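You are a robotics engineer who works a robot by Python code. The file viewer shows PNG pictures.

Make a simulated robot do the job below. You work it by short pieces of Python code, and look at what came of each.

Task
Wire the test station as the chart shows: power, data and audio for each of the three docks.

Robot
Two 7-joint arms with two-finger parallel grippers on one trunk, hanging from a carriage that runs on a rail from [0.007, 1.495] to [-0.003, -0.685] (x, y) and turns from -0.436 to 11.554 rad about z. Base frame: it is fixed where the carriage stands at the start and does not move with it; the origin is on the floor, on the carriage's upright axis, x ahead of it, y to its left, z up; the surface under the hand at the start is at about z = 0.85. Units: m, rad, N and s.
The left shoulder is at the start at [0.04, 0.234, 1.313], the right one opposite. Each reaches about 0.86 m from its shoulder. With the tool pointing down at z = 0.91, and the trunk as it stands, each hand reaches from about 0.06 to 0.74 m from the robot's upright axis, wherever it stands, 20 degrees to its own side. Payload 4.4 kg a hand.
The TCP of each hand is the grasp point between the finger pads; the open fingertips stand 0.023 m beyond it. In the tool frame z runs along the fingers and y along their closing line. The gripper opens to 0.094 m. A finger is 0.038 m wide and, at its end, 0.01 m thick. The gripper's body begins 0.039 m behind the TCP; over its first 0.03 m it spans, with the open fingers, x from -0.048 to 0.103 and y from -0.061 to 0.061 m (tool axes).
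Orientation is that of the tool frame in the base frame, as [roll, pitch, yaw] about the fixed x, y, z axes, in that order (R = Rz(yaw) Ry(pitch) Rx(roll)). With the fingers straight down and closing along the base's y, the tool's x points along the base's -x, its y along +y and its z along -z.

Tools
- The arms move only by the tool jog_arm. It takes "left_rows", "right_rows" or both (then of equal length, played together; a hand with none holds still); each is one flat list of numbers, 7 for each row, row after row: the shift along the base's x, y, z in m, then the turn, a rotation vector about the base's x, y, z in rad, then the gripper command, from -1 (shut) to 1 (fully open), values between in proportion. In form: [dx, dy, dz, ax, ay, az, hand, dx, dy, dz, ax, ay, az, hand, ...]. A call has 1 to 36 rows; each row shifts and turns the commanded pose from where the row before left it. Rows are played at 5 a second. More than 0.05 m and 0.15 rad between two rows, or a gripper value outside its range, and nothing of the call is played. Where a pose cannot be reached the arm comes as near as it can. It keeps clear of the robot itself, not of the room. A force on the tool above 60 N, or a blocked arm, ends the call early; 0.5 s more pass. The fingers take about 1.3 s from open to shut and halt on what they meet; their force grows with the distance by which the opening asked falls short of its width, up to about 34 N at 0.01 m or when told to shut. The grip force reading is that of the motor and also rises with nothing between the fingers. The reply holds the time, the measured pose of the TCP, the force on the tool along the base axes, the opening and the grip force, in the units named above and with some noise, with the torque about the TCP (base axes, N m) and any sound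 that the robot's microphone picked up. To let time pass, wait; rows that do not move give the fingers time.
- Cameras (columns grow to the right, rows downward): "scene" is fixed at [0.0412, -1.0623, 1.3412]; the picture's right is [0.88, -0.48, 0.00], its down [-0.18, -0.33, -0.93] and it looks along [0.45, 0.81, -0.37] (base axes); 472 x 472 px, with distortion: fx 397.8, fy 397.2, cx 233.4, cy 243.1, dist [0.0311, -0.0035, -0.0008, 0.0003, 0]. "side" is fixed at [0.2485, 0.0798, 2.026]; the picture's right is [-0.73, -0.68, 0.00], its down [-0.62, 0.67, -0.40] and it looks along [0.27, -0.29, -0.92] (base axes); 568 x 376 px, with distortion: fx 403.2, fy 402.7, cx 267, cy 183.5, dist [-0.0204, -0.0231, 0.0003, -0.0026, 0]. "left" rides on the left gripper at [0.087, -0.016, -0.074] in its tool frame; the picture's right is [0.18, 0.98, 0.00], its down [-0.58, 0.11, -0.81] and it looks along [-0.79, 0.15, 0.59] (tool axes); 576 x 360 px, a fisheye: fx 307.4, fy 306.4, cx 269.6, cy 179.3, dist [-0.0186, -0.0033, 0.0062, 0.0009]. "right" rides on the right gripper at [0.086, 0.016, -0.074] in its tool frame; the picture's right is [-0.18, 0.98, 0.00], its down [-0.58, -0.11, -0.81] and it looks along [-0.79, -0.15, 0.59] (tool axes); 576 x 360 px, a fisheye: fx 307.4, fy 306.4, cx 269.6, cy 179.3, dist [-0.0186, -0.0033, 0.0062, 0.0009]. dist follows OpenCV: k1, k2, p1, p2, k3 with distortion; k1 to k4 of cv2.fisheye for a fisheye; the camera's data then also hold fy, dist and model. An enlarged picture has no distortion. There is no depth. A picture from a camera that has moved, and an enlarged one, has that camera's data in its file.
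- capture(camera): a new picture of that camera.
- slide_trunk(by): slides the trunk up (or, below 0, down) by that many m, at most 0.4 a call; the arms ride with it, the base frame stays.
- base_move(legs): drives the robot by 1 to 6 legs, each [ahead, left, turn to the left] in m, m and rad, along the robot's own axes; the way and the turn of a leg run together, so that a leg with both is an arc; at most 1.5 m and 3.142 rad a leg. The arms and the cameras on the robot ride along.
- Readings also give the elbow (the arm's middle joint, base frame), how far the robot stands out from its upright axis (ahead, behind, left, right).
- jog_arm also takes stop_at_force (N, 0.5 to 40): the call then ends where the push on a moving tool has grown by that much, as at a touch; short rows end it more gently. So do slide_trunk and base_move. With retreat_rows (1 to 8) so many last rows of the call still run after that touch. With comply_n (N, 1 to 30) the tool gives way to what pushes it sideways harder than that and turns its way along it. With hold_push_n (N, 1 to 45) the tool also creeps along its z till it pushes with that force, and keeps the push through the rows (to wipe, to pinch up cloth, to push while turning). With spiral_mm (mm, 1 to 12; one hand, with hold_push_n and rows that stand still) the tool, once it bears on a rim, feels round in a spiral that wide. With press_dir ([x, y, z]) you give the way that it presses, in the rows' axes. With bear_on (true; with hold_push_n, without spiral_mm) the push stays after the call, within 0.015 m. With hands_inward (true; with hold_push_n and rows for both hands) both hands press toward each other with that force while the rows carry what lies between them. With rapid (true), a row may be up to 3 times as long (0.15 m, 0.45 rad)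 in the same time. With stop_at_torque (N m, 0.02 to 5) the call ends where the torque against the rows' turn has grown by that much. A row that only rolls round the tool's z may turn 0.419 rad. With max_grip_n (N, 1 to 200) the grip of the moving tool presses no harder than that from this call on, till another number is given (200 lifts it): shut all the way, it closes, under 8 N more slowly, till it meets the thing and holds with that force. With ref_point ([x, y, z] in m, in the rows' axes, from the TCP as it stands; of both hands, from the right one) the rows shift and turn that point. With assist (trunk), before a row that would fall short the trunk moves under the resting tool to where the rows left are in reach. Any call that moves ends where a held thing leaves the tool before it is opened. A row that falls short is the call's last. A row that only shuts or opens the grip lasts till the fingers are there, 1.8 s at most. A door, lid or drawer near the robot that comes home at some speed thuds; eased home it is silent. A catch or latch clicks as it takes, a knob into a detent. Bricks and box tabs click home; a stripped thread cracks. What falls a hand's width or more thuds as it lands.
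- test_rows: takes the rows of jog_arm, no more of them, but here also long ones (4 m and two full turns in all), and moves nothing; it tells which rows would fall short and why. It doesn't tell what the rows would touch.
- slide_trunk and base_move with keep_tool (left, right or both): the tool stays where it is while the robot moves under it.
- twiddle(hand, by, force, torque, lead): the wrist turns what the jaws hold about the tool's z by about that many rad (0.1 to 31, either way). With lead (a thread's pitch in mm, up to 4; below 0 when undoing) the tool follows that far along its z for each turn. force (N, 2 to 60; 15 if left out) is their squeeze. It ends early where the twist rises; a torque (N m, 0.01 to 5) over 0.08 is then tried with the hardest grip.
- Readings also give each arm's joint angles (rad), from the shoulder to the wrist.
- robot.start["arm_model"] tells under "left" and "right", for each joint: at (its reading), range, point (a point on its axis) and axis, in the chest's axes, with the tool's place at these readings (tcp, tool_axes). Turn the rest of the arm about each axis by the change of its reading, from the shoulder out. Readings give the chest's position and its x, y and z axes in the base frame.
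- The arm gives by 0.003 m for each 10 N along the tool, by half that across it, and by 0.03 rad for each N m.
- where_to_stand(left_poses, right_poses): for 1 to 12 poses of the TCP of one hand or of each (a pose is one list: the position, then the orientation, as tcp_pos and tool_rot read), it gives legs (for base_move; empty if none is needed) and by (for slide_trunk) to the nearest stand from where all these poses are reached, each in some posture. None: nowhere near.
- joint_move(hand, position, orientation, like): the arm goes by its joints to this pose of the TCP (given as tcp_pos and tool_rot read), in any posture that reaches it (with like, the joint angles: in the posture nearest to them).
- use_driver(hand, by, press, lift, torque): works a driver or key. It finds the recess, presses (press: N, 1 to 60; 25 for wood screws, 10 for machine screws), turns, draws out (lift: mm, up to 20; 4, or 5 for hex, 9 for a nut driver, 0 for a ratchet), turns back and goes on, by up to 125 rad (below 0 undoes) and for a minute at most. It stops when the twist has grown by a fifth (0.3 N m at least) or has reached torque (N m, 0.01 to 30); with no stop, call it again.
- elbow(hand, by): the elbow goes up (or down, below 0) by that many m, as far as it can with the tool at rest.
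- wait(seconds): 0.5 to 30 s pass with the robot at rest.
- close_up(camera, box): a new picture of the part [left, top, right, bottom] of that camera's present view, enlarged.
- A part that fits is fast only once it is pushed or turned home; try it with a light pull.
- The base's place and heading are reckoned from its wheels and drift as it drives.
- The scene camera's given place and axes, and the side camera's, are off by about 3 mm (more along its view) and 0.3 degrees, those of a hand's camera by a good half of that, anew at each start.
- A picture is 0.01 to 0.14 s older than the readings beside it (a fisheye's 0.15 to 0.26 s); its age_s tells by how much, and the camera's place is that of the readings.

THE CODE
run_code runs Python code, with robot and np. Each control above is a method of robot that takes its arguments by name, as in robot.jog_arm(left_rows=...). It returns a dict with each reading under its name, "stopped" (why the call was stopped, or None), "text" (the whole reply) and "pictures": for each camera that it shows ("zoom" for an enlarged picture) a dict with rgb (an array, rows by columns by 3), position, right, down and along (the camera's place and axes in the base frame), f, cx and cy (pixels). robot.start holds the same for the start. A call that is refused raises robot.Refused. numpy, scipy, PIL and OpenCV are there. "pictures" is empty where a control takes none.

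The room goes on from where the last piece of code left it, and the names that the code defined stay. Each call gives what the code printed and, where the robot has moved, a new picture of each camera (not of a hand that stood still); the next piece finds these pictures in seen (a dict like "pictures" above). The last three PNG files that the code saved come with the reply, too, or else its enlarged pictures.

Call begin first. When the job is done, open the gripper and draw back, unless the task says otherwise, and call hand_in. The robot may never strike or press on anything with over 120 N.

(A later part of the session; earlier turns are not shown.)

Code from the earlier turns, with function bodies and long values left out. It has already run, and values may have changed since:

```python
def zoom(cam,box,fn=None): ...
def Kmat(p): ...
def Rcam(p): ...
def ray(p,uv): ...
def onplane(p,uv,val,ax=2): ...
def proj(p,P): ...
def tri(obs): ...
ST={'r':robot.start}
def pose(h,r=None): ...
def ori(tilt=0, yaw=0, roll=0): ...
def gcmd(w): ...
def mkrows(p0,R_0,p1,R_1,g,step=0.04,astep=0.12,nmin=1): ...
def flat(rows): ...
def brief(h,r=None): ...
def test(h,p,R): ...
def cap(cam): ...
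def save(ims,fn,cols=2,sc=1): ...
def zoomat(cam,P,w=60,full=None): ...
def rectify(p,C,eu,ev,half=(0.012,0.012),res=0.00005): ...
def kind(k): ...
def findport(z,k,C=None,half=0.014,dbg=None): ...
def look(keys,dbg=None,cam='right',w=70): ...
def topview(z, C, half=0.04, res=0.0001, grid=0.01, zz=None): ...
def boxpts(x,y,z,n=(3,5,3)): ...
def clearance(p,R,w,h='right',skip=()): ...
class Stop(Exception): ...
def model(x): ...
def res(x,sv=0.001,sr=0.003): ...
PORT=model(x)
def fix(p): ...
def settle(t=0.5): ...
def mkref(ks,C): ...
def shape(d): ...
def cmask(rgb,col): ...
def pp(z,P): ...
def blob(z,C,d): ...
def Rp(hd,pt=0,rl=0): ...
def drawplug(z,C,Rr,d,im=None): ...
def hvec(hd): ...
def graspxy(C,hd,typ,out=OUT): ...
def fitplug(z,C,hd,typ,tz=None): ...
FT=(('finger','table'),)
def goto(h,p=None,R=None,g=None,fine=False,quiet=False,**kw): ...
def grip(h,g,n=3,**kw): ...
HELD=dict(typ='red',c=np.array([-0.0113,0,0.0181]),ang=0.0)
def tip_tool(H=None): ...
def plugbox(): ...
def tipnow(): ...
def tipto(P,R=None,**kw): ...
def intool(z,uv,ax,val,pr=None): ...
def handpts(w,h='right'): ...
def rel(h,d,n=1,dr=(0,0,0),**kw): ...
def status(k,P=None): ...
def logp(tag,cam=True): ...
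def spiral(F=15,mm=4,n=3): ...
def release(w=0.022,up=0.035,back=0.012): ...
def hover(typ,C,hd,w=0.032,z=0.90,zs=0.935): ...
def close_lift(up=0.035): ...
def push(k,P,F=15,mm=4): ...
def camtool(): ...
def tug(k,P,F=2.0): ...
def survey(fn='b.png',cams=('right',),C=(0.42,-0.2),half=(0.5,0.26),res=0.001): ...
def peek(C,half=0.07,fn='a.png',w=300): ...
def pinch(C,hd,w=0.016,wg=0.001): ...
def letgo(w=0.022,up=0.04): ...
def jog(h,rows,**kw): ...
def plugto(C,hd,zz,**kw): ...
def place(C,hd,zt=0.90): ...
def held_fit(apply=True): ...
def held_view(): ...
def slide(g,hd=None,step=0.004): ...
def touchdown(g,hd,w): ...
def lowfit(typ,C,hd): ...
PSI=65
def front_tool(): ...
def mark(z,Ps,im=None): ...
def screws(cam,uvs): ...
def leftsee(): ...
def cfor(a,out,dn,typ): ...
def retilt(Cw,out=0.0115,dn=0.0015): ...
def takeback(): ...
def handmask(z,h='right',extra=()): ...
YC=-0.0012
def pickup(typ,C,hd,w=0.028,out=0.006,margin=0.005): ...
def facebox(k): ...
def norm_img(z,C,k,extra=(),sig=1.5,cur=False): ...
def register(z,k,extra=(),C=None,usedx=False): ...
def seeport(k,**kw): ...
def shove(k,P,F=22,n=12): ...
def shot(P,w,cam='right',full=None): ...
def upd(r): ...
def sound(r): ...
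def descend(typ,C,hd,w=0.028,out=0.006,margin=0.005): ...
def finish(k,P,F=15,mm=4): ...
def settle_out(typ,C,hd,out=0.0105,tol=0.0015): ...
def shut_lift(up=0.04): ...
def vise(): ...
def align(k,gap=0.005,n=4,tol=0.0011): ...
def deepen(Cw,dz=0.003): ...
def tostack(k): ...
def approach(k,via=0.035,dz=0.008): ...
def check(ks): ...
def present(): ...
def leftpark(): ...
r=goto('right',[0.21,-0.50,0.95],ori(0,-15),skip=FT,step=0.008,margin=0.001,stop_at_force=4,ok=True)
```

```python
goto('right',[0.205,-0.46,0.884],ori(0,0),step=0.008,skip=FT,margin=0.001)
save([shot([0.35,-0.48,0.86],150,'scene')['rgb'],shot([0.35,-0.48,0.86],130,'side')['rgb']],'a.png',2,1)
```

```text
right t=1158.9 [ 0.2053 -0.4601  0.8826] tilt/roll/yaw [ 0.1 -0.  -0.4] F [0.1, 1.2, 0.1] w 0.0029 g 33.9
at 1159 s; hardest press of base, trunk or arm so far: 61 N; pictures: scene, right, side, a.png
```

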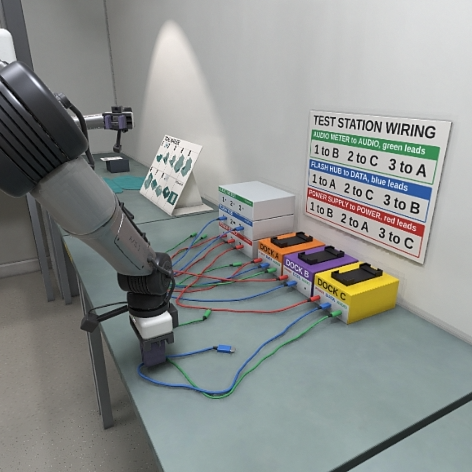

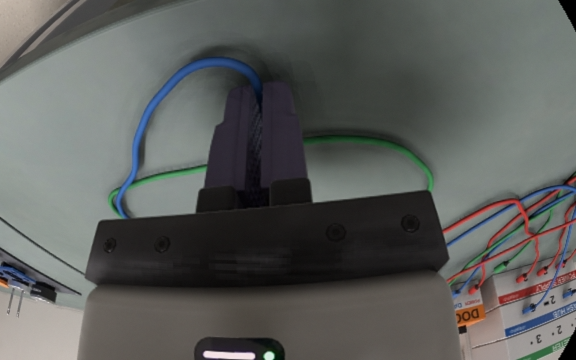

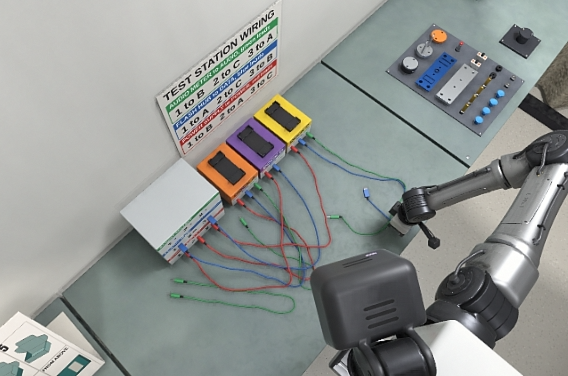

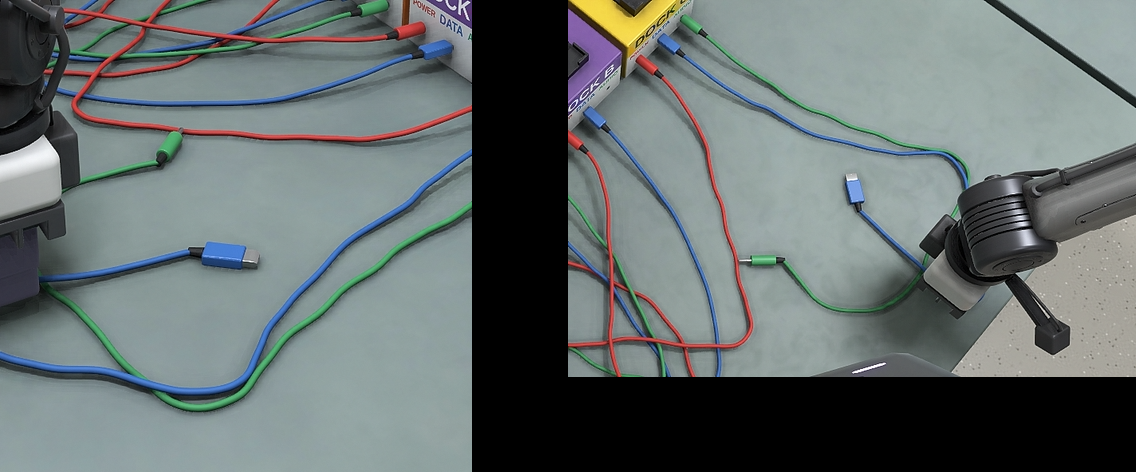

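```python
goto('right',[0.205,-0.46,0.879],ori(0,0),step=0.008,skip=FT,margin=0.001,quiet=True)
letgo(0.022,0.05)
goto('right',[0.30,-0.45,0.95],ori(0,-20),g=gcmd(0.06),step=0.025)
print(ST['r']['right_elbow'],ST['r']['right_joints'] if 'right_joints' in ST['r'] else [k for k in ST['r']])
peek([0.35,-0.47],0.07,'a.png',w=250)
```

```text
right t=1164.8 [ 0.2992 -0.4488  0.9514] tilt/roll/yaw [ -0.1   0.  -20.2] F [-0.4, -0.3, -0.4] w 0.0601 g 0.0 
[0.0684, -0.5982, 1.2886] ['stopped', 'text', 'time_s', 'left_tcp_pos', 'left_tool_rot', 'left_contact_force', 'left_mean force', 'left_wrist_torque', 'left_width', 'left_gripper_force', 'left_joint angles', 'left_elbow', 'right_tcp_pos', 'right_tool_rot', 'right_contact_force', 'right_mean force', 'right_wrist_torque', 'right_width', 'right_gripper_force', 'right_joint angles', 'right_elbow', 'trunk travel left (down, up)', 'robot x, y, heading', 'stands out', 'chest position', 'chest axes', 'hardest press of base, trunk or arm so far', 'stops so far', 'pictures']
at 1165 s; hardest press of base, trunk or arm so far: 61 N; pictures: scene, right, left, side, a.png
```

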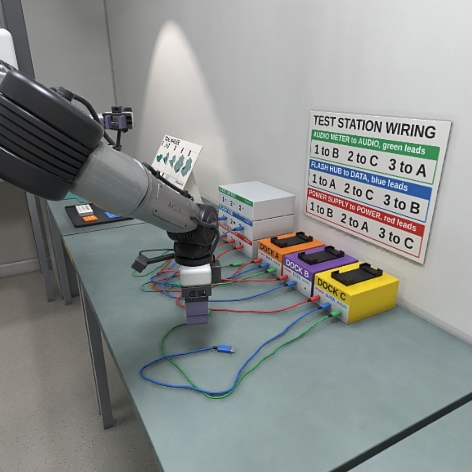

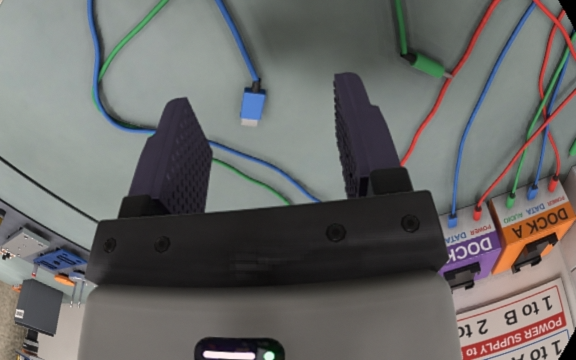

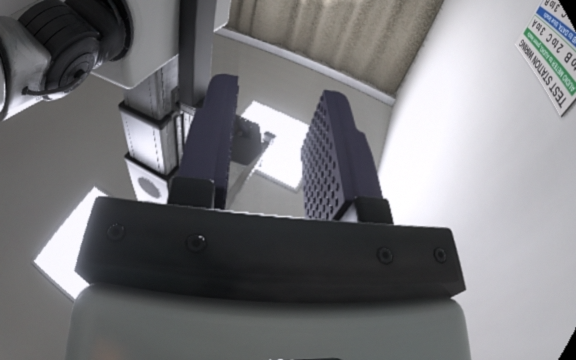

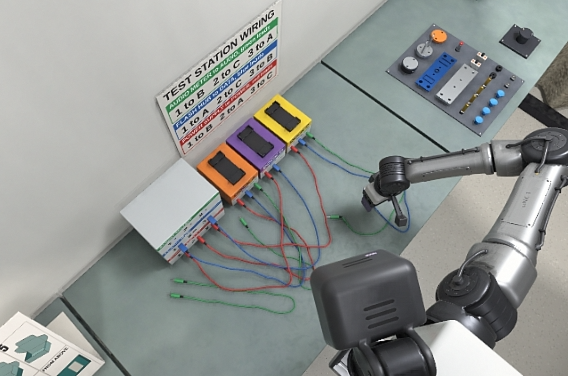

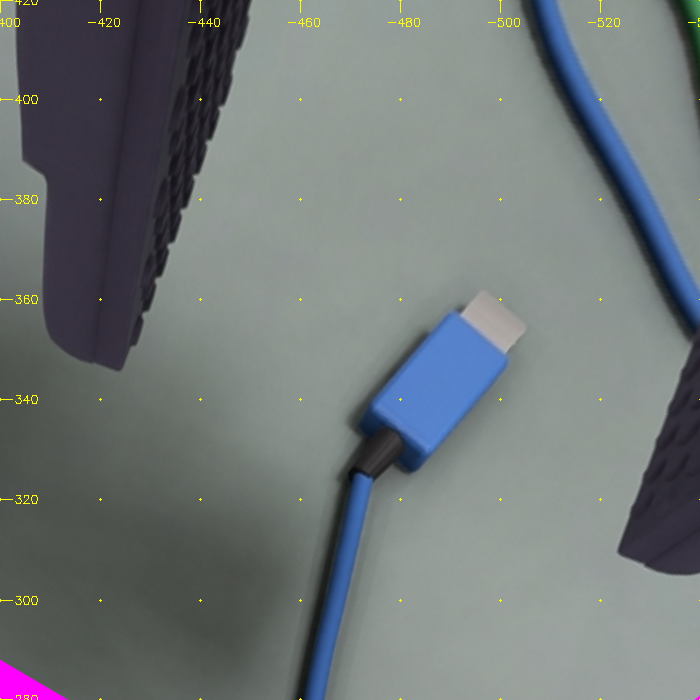

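```python
C,hd,im=hover('A',np.array([0.341,-0.486,0.854]),-40)
C,hd,im1=descend('A',C,hd,w=0.028,out=0.0105)
C,hd,im2=settle_out('A',C,hd)
im3=shut_lift()
save([im,im2,im3],'a.png',3,1)
print(HELD)
```

```text
plug [ 0.3393 -0.4856  0.8545] -40.0 rms 0.2
  low: tool [-16.3   0.7  24.6] out 9.5 hd -40.1 rms 0.81
right t=1172.2 [ 0.3278 -0.4756  0.8719] tilt/roll/yaw [  0.2  -0.  -40.3] F [-1.9, 0.0, 2.4] w 0.028 g 0.1 
  down: tool [-14.6   0.9  19. ] out 7.9 hd -40.2 rms 1.02
right t=1173.7 [ 0.3238 -0.4756  0.8736] tilt/roll/yaw [  0.2  -0.  -40.3] F [0.8, -0.9, 2.5] w 0.028 g 0.1 
  down: tool [-16.9   1.6  19. ] out 10.2 hd -39.9 rms 0.89
right t=1177.7 [ 0.3217 -0.4737  0.9124] tilt/roll/yaw [  0.2  -0.  -40.3] F [-0.3, -0.9, 0.0] w 0.0147 g 34.1 
  held dz -0.9 mm
{'typ': 'A', 'c': array([-0.0169, -0.0012,  0.0181]), 'ang': 0.0}
at 1178 s; hardest press of base, trunk or arm so far: 61 N; pictures: scene, right, left, side, a.png
```

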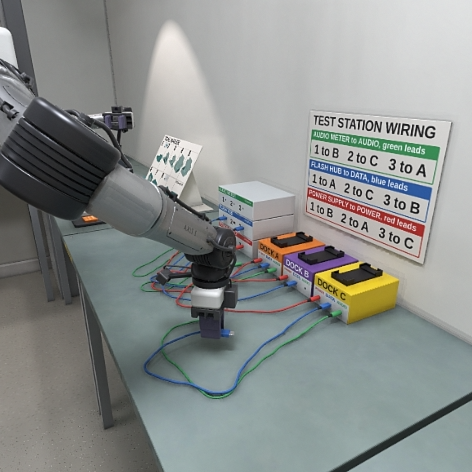

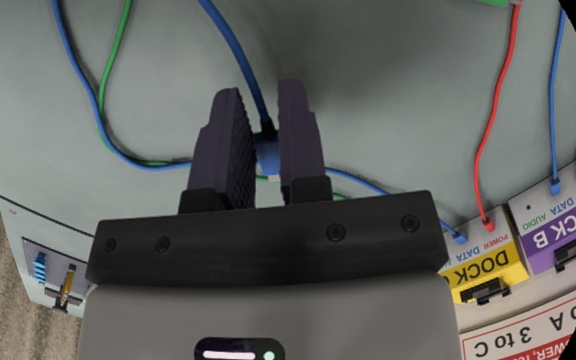

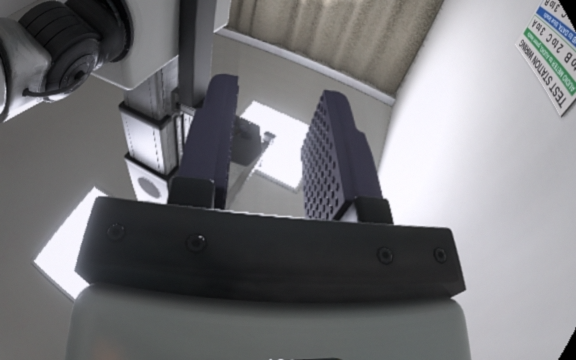

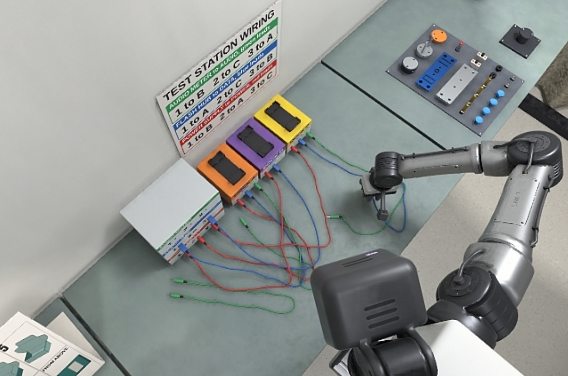

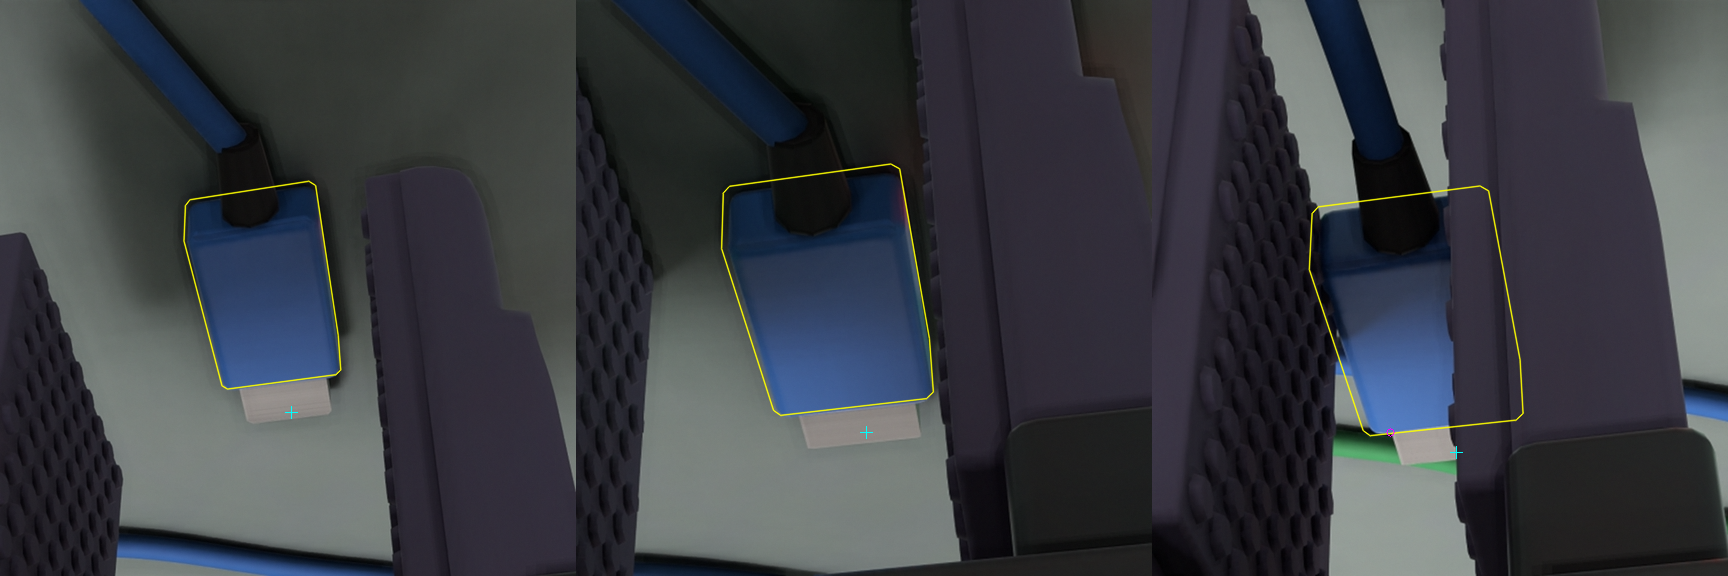

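```python
goto('right',[0.33,-0.45,1.02],ori(0,-15),step=0.025,quiet=True)
goto('right',[0.37,-0.22,1.05],ori(0,35),step=0.025)
present();brief('right');brief('left')
print(ST['r']['right_joint angles'])
```

```text
right t=1182.7 [ 0.3691 -0.2207  1.0496] tilt/roll/yaw [-0.1 -0.2 35.2] F [-0.6, 0.2, 0.4] w 0.0147 g 34.1 
right t=1190.5 [ 0.3782 -0.0857  1.0499] tilt/roll/yaw [ 0.1  0.1 65.1] F [-0.1, 0.0, -1.2] w 0.0147 g 34.1 
left t=1190.5 [ 0.4127 -0.0154  1.0316] tilt/roll/yaw [  90.     0.  -115.3] F [-0.8, 0.1, 0.1] w 0.0277 g 0.1 
[1.072, 0.576, -1.347, 2.18, 1.194, -1.751, 0.387]
at 1190 s; hardest press of base, trunk or arm so far: 61 N; pictures: scene, right, left, side
```

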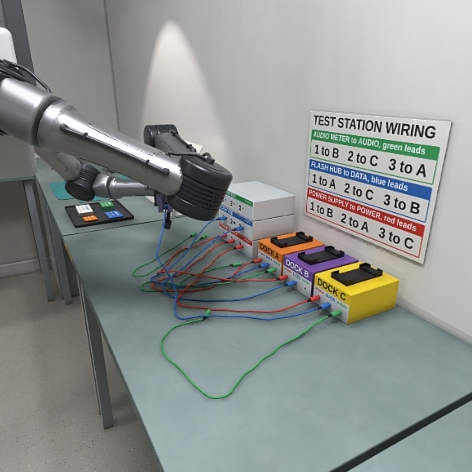

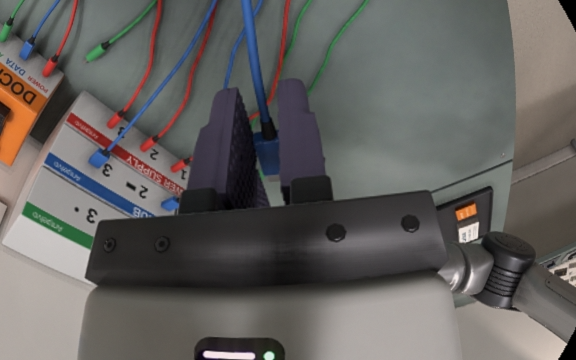

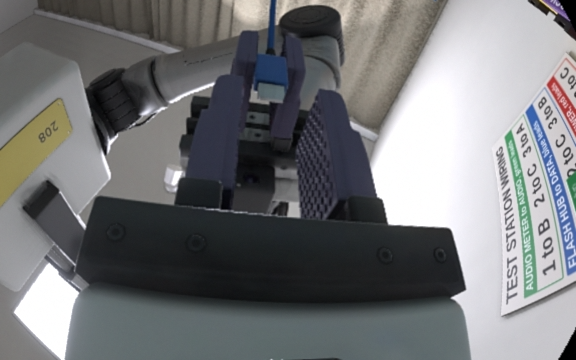

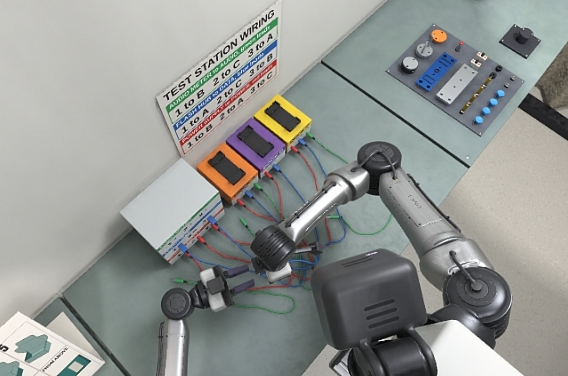

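```python
Cw,ims=vise()
im=deepen(Cw,0.002)
save(ims+[im],'a.png',3,1)
```

```text
left sees offset [-2.  -0.4] plug in left tool [ 0.1  1.9 61.3] kin [-0.3 -0.1 61.3]
  left sees offset [-2.4  0.9] plug in left tool [-4.   2.3 26.1] kin [-3.1 -0.1 26.1]
  left engaged mm 9.2 of out 10.2 stopped in row 15 (left hand): the force on the tool changed by as much as was asked (hand on the other arm); the commanded pose now lies on the row's line, as far along as the tool got
left t=1199.5 [ 0.397  -0.0461  1.0294] tilt/roll/yaw [  90.3    0.  -114.8] F [-2.5, 1.1, 0.3] w 0.015 g 33.7 
right t=1199.5 [ 0.3782 -0.0864  1.0498] tilt/roll/yaw [ 0.1 -0.  65. ] F [2.0, -0.8, -0.8] w 0.0147 g 33.7 
right t=1208.7 [ 0.3739 -0.0946  1.0427] tilt/roll/yaw [21.9  0.  64.6] F [0.6, 0.4, -0.9] w 0.0272 g 0.0 
left t=1208.7 [ 0.3973 -0.0462  1.0294] tilt/roll/yaw [  90.2    0.  -114.6] F [0.2, -0.8, 0.1] w 0.015 g 33.9 
  c [-20.3211  -3.6627  20.6121] wanted [-18.2771   0.      20.5509]
  c [-21.7776  -0.612   18.7487]
at 1210 s; hardest press of base, trunk or arm so far: 61 N; pictures: scene, right, left, side, a.png
```

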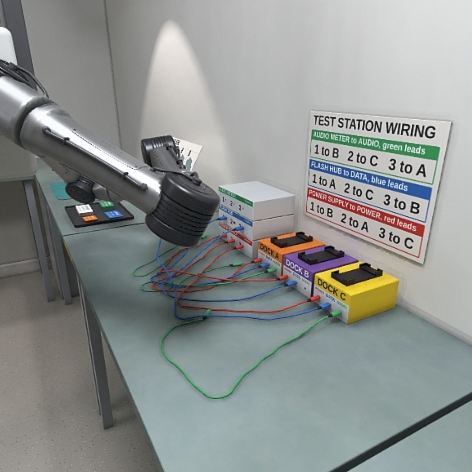

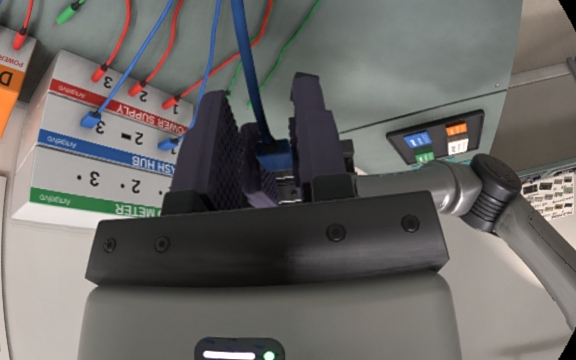

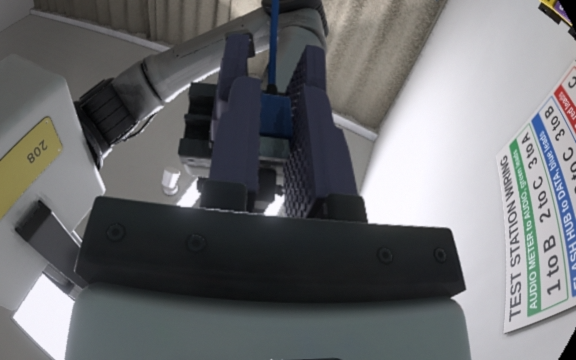

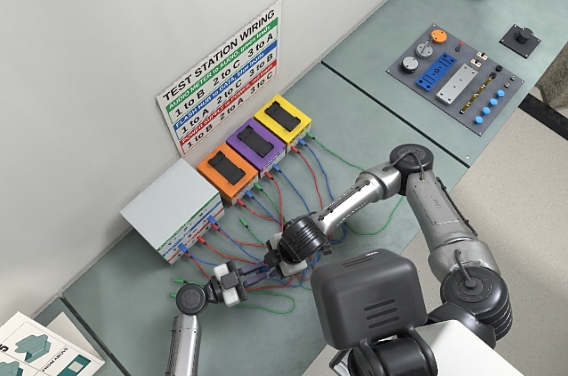

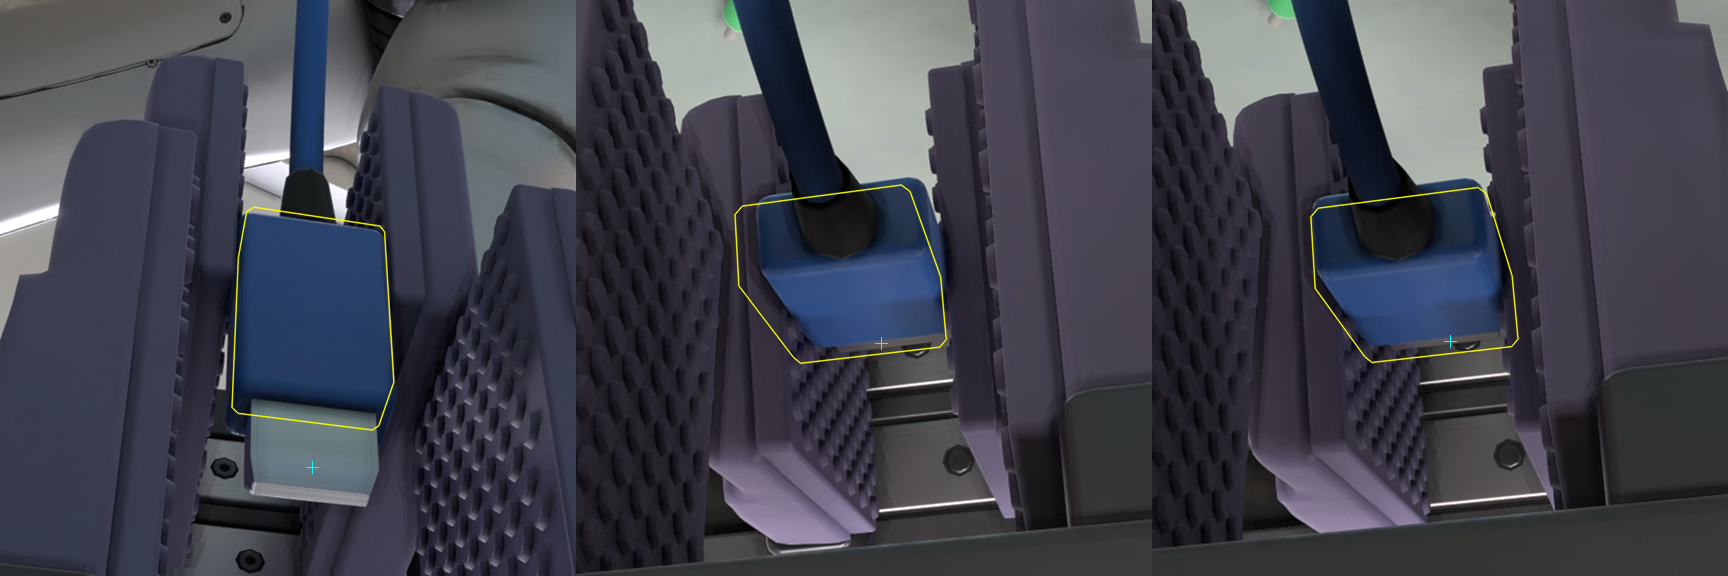

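```python
rel('right',hvec(PSI)*0.002,2);settle(0.8)
z=shot(Cw,110);p,R=z['tcp']['right'];HELD['c']=R.inv().apply(Cw-p);print(HELD['c']*1000);brief('right');brief('left')
HELD['c'][1]=YC
im=takeback()
im2=held_fit()
brief('right');print(HELD)
save([im,im2],'a.png',2,1)
```

```text
[-19.4477   0.6619  17.8361]
right t=1211.7 [ 0.3775 -0.0928  1.0409] tilt/roll/yaw [21.9  0.  64.6] F [-0.3, -0.1, -0.3] w 0.0272 g 0.0 
left t=1211.7 [ 0.3974 -0.0462  1.0294] tilt/roll/yaw [  90.3    0.  -114.8] F [-0.1, -0.3, 0.1] w 0.015 g 34.6 
right t=1214.3 [ 0.3764 -0.0926  1.0399] tilt/roll/yaw [21.9  0.  64.7] F [-2.3, 1.4, 1.0] w 0.0147 g 33.9 
left t=1214.3 [ 0.3978 -0.0464  1.0294] tilt/roll/yaw [  90.3    0.  -114.5] F [2.7, -1.1, -0.1] w 0.015 g 33.7 
  left sees offset [-3.2  0.9] plug in left tool [-1.4  5.7 26.4] kin [-0.5  2.5 26.3]
  held dz 1.9 mm
right t=1218.8 [ 0.3769 -0.0928  1.0399] tilt/roll/yaw [21.9  0.1 64.6] F [0.0, -0.1, 0.5] w 0.0147 g 33.5 
{'typ': 'A', 'c': array([-0.0194, -0.0012,  0.0197]), 'ang': 22}
at 1219 s; hardest press of base, trunk or arm so far: 61 N; pictures: scene, right, left, side, a.png
```

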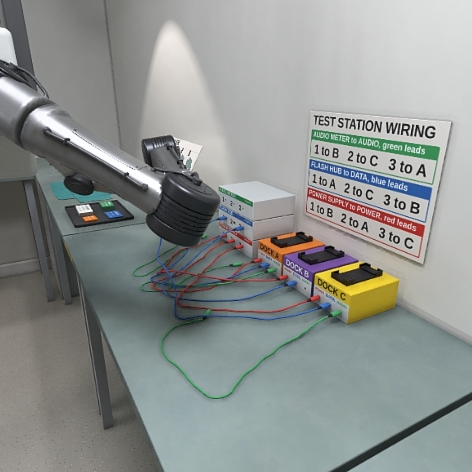

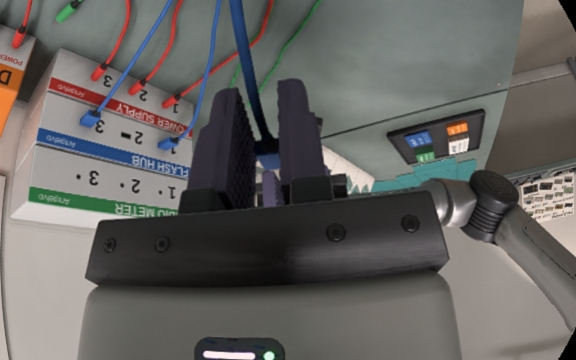

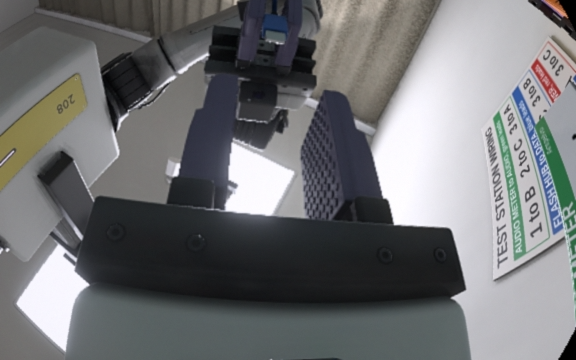

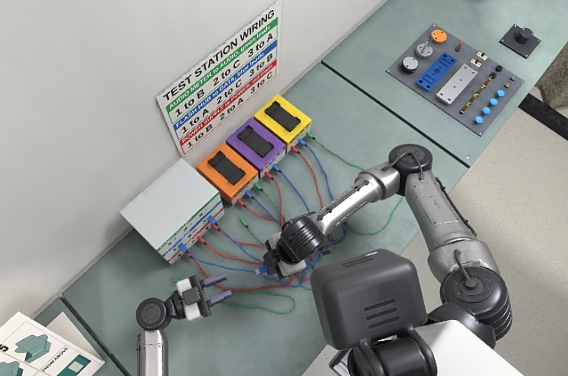

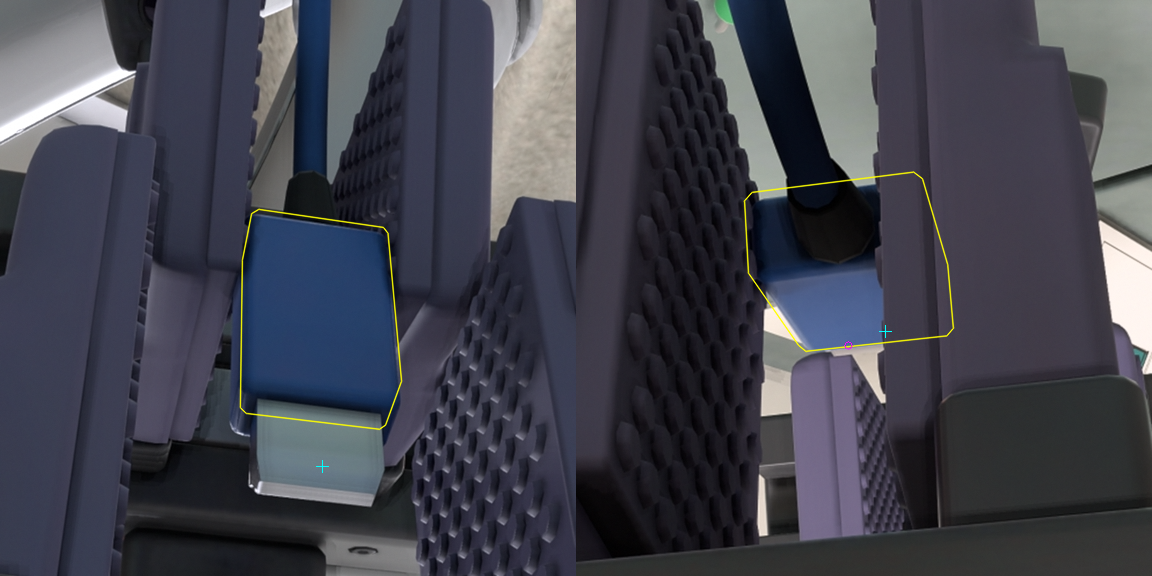

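```python
leftpark()
P,dbg=tostack('d2')
brief('right')
z=shot(PORT['d2'],160)
save([z['rgb'],shot(PORT['d2'],100,'side')['rgb']]+([dbg] if isinstance(dbg,np.ndarray) else []),'a.png',3,1)
```

```text
port d2 shift [0.2 0.2 0. ] port-tip mm [11.6  1.3 -1.1] {'ny': 7408, 'nz': 23229, 'cy': 0.76, 'cz': 0.94} 
  port d2 shift [ 0.2 -1.6  0.6] port-tip mm [8.5 0.8 0.5] {'ny': 7403, 'nz': 22436, 'cy': 0.73, 'cz': 0.94} 
right t=1229.9 [ 0.5669 -0.0304  0.9455] tilt/roll/yaw [21.9  0.  -0.1] F [0.5, -0.2, 0.0] w 0.0147 g 34.2
at 1230 s; hardest press of base, trunk or arm so far: 61 N; pictures: scene, right, left, side
```

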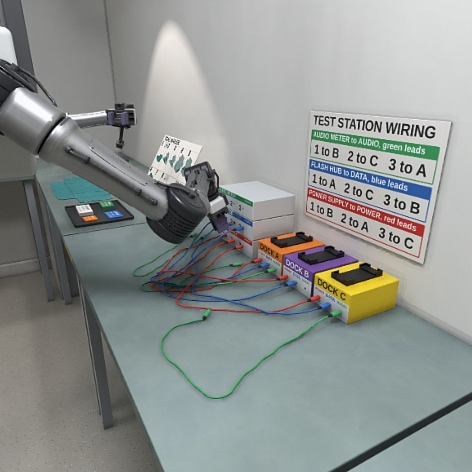

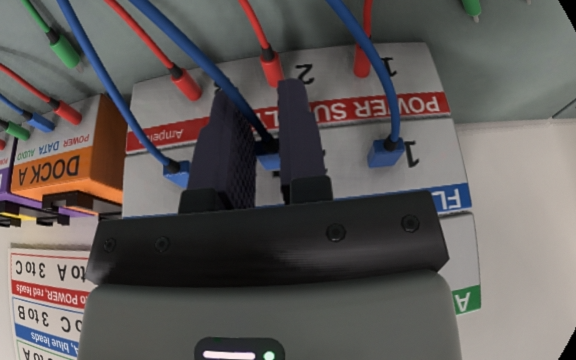

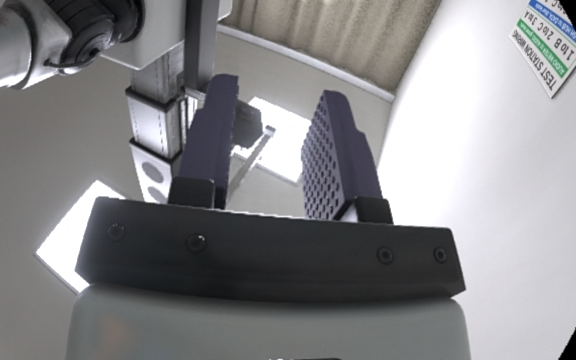

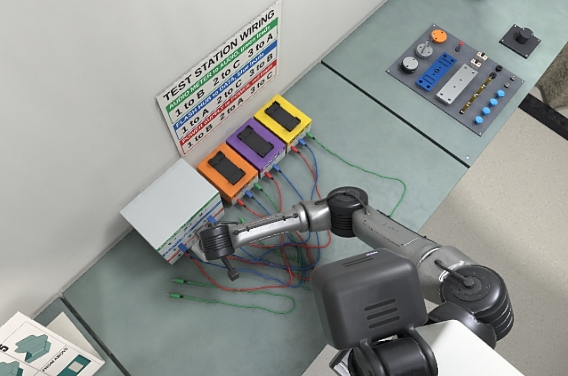

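```python
z=shot(PORT['d2'],160)
print(type(dbg),getattr(dbg,'shape',None))
save([z['rgb'],shot(PORT['d2'],80,'scene')['rgb']],'b.png',2,1)
```

```text
<class 'numpy.ndarray'> (320, 1000, 3)
at 1230 s; hardest press of base, trunk or arm so far: 61 N; pictures: b.png
```

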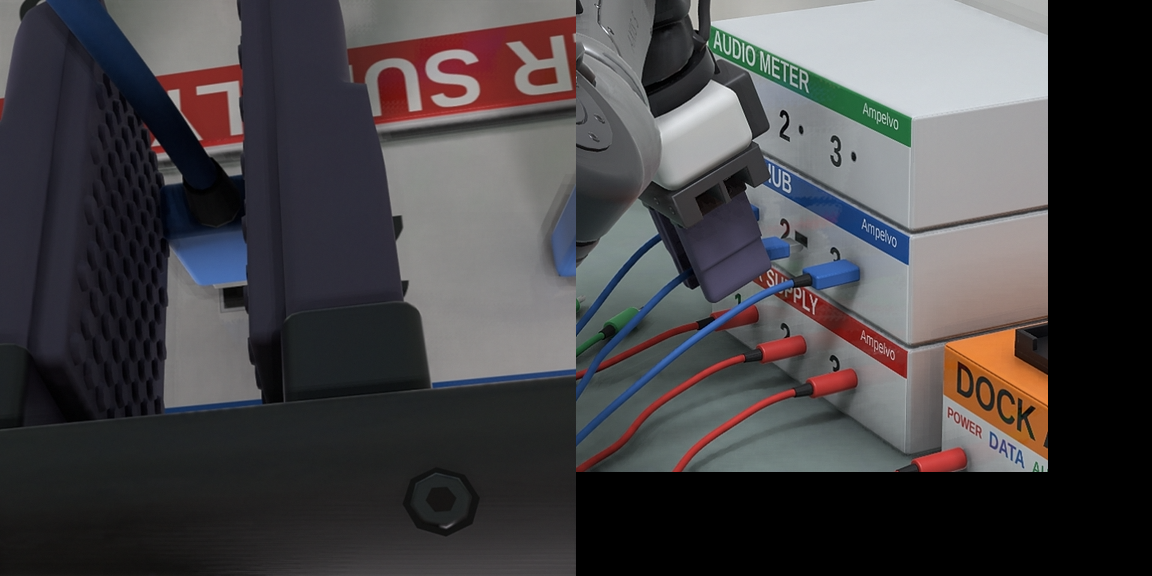

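```python
z=finish('d2',P,F=18)
ims=[shot(PORT['d2'],80,'scene')['rgb']]
if z is not None: ims.append(z['rgb'])
save(ims,'c.png',2,1)
```

```text
!! 1234.3 heard: snap
   >> the right tool went since the first touch: [0.0067, 0.0002, 0.0008]
   stopped in row 3 (right hand): it sank and bears again, or is held from two sides; the commanded pose is now the measured one
  tip-port mm [ 2.   0.2 -2. ] F [-8.2, -1.5, -0.3] T [-0.03, 0.08, -0.11] w 0.0147
  port d2 shift [ 0.1  0.  -1.6] port-tip mm [-2.4 -0.3 -0.8] {'ny': 7440, 'nz': 27946, 'cy': 0.99, 'cz': 0.96}
at 1242 s; hardest press of base, trunk or arm so far: 61 N; pictures: scene, right, side, c.png
```

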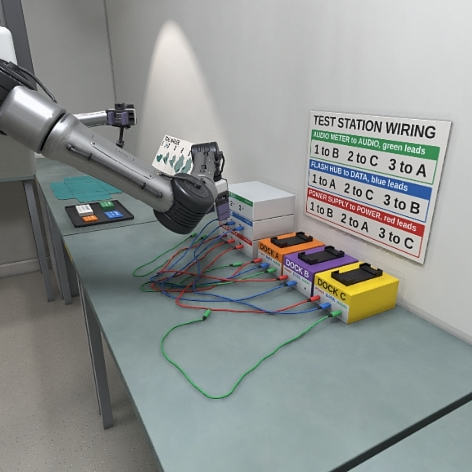

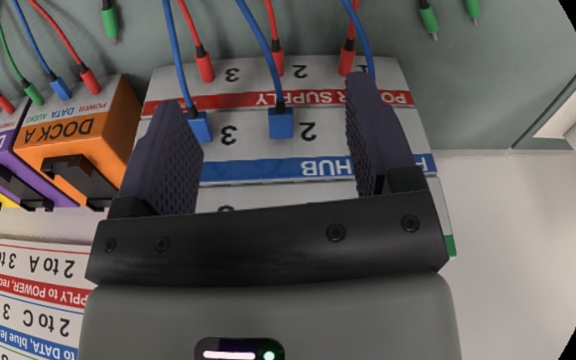

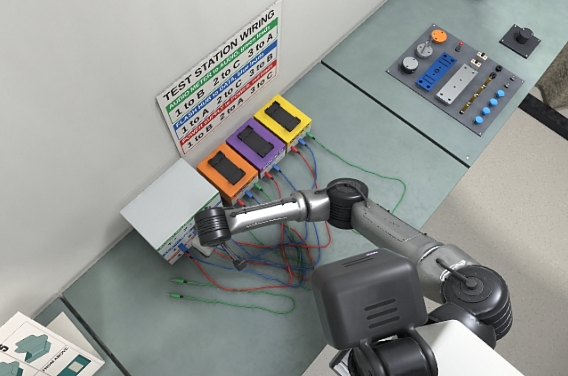

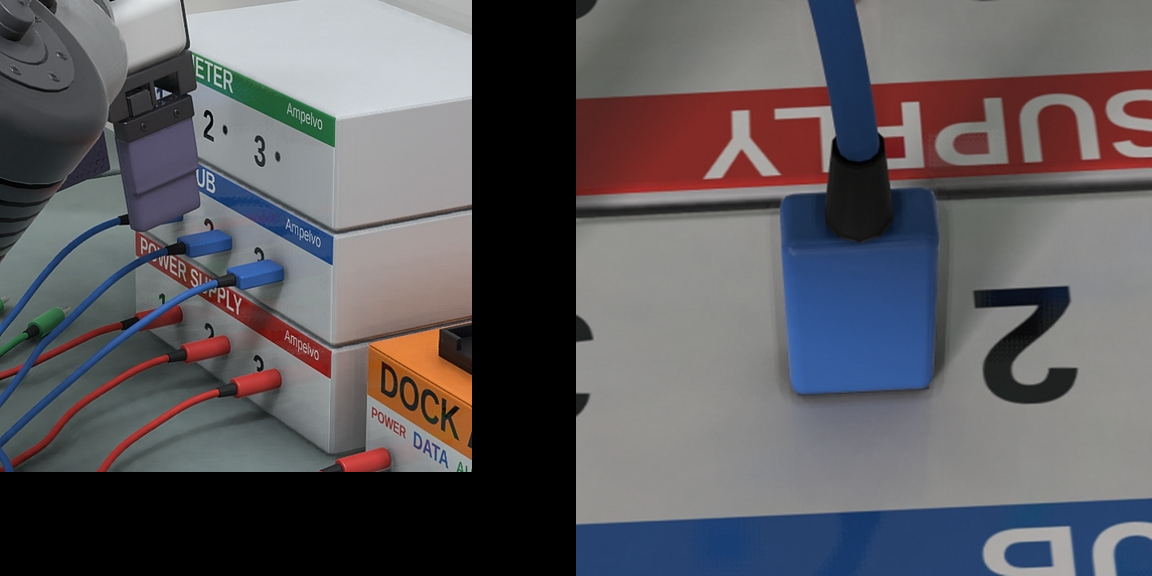

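```python
goto('right',[0.50,-0.08,1.08],ori(0,0),quiet=True)
goto('right',[0.42,-0.20,1.14],ori(-25,0),g=1)
survey('a.png',cams=('right',),C=(0.42,-0.2),half=(0.45,0.24),res=0.0006)
```

```text
right t=1245.2 [ 0.4205 -0.1962  1.1407] tilt/roll/yaw [-24.9   0.2   0.2] F [-0.5, 0.7, 0.2] w 0.0934 g 0.0
at 1245 s; hardest press of base, trunk or arm so far: 61 N; pictures: scene, right, left, side, a.png
```

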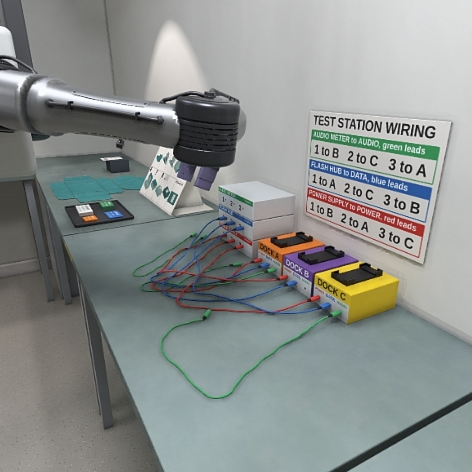

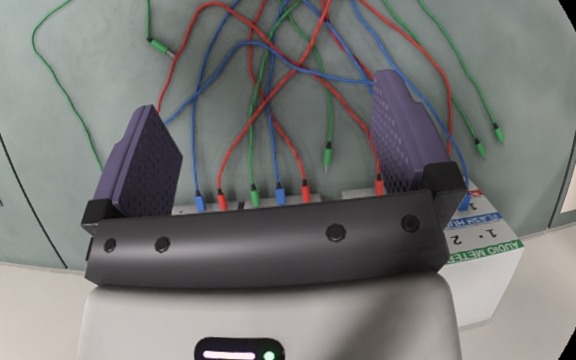

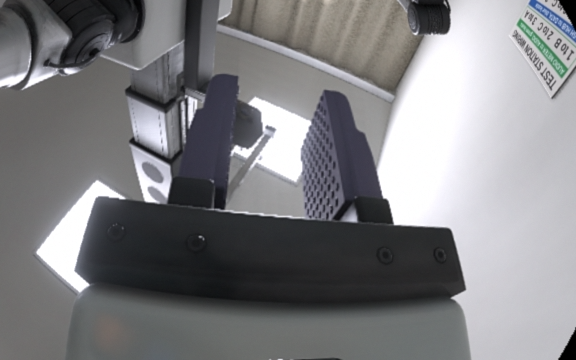

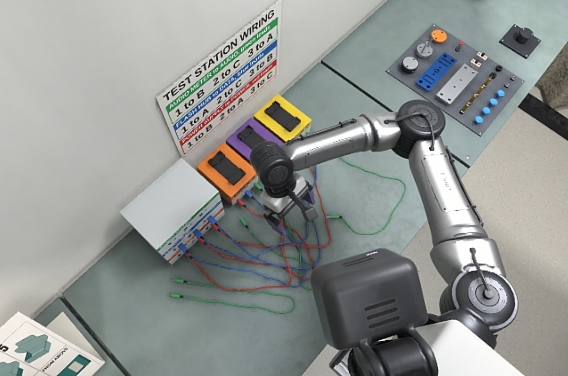

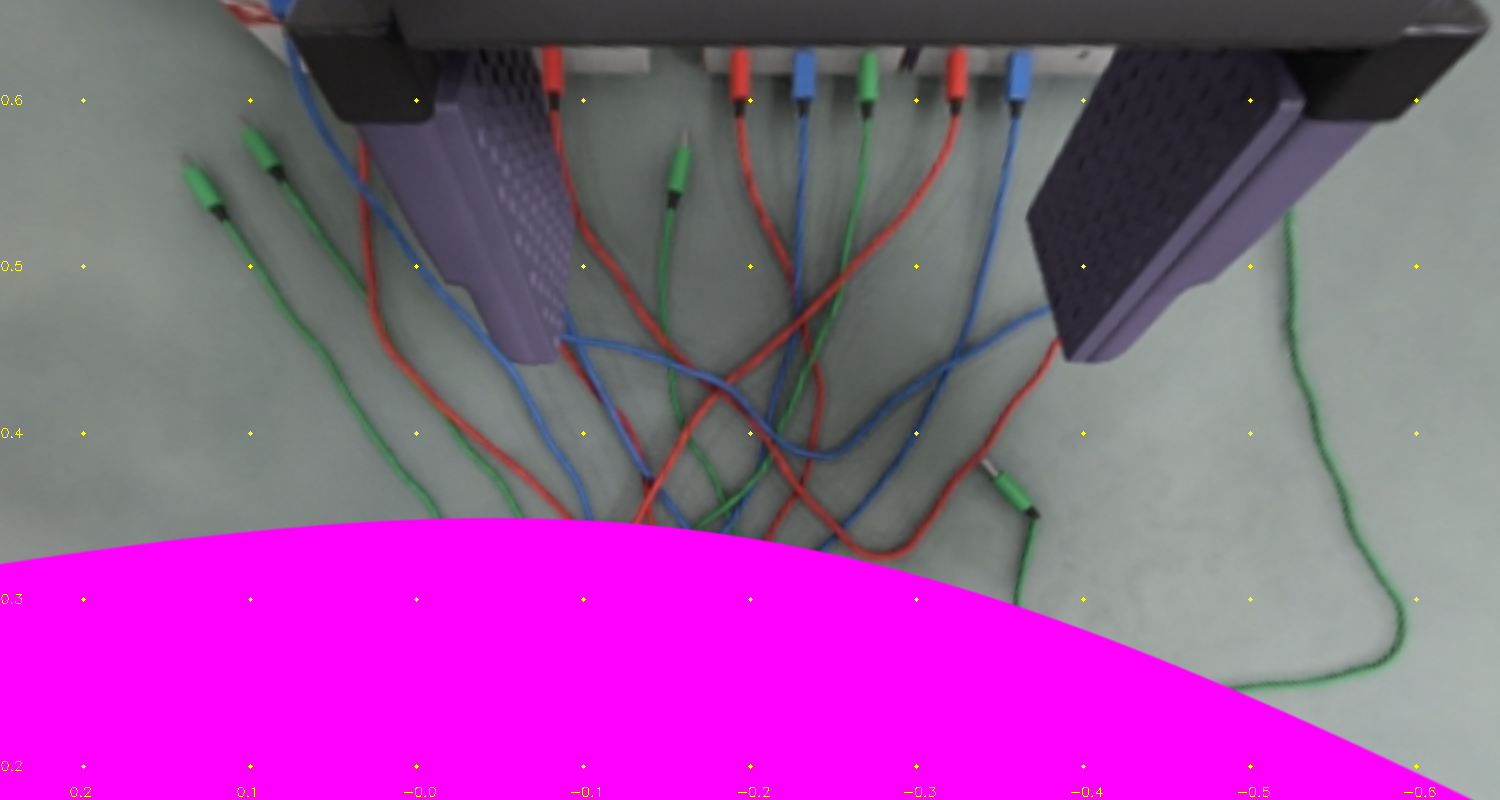

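```python
goto('right',[0.33,-0.14,1.08],ori(-15,0),g=1)
survey('b.png',cams=('right',),C=(0.36,-0.15),half=(0.22,0.15),res=0.0003)
```

```text
right t=1246.9 [ 0.3289 -0.1404  1.0796] tilt/roll/yaw [-15.3   0.1   0.1] F [0.3, 0.2, -0.4] w 0.0934 g 0.0
at 1247 s; hardest press of base, trunk or arm so far: 61 N; pictures: scene, right, left, side, b.png
```

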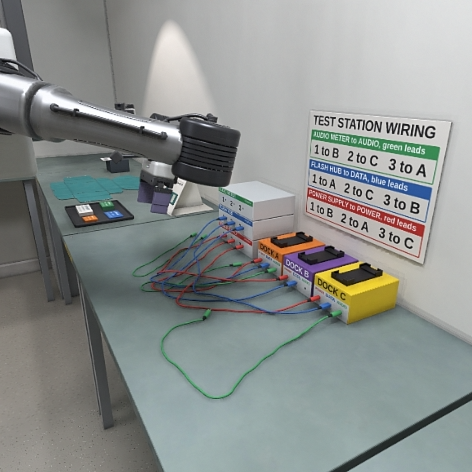

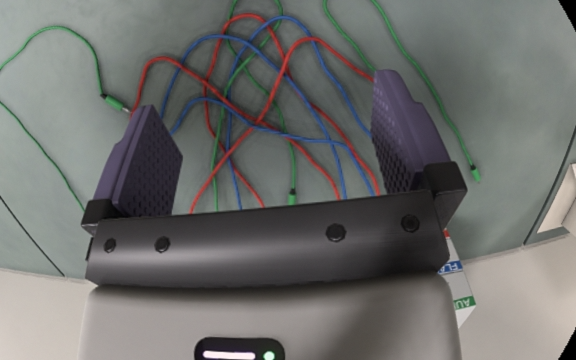

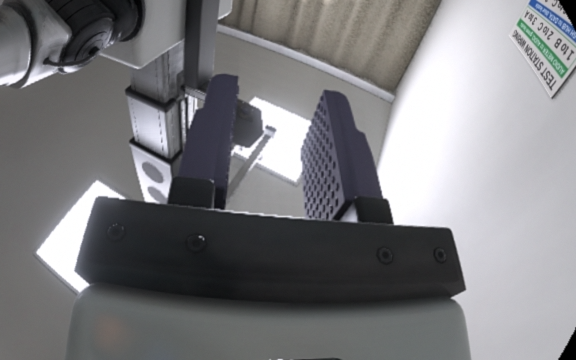

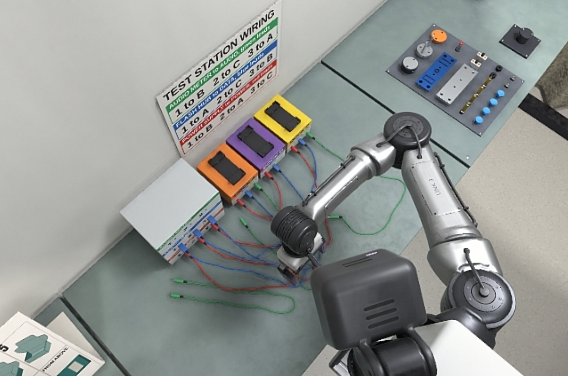

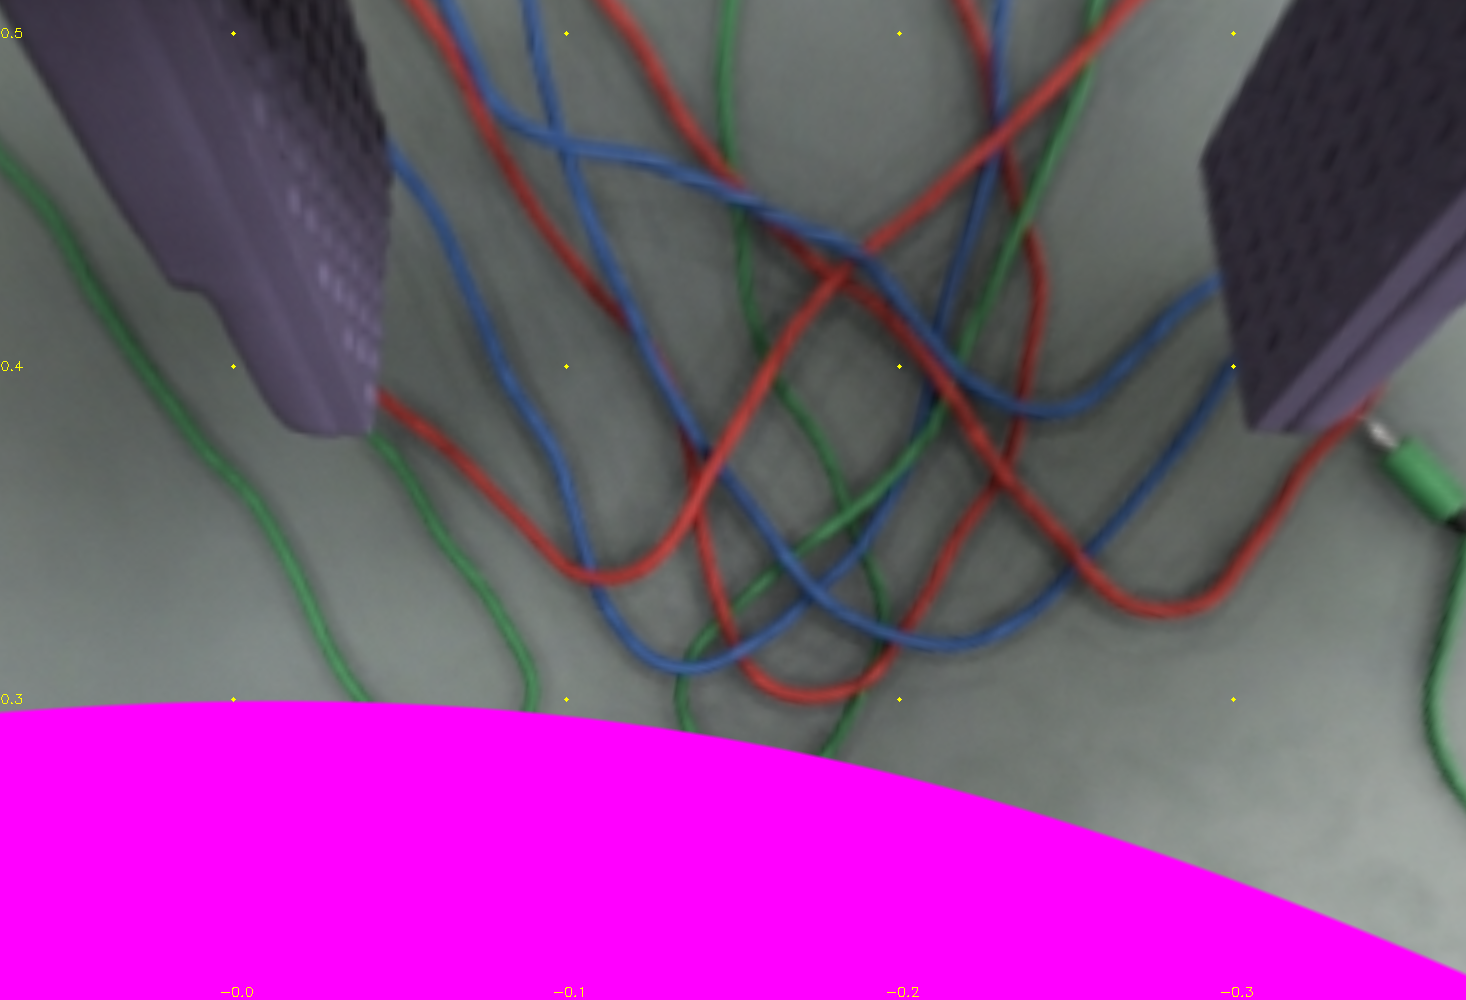

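```python
goto('right',[0.50,-0.165,0.99],ori(0,-8),g=gcmd(0.032),quiet=True)
C,hd,im=hover('green',np.array([0.557,-0.158,0.855]),-11)
save([im,shot([0.56,-0.14,0.9],110,'scene')['rgb']],'a.png',2,1)
```

```text
plug [ 0.5577 -0.1558  0.8557] -11.6 rms 0.12
at 1252 s; hardest press of base, trunk or arm so far: 61 N; pictures: scene, right, left, side, a.png
```

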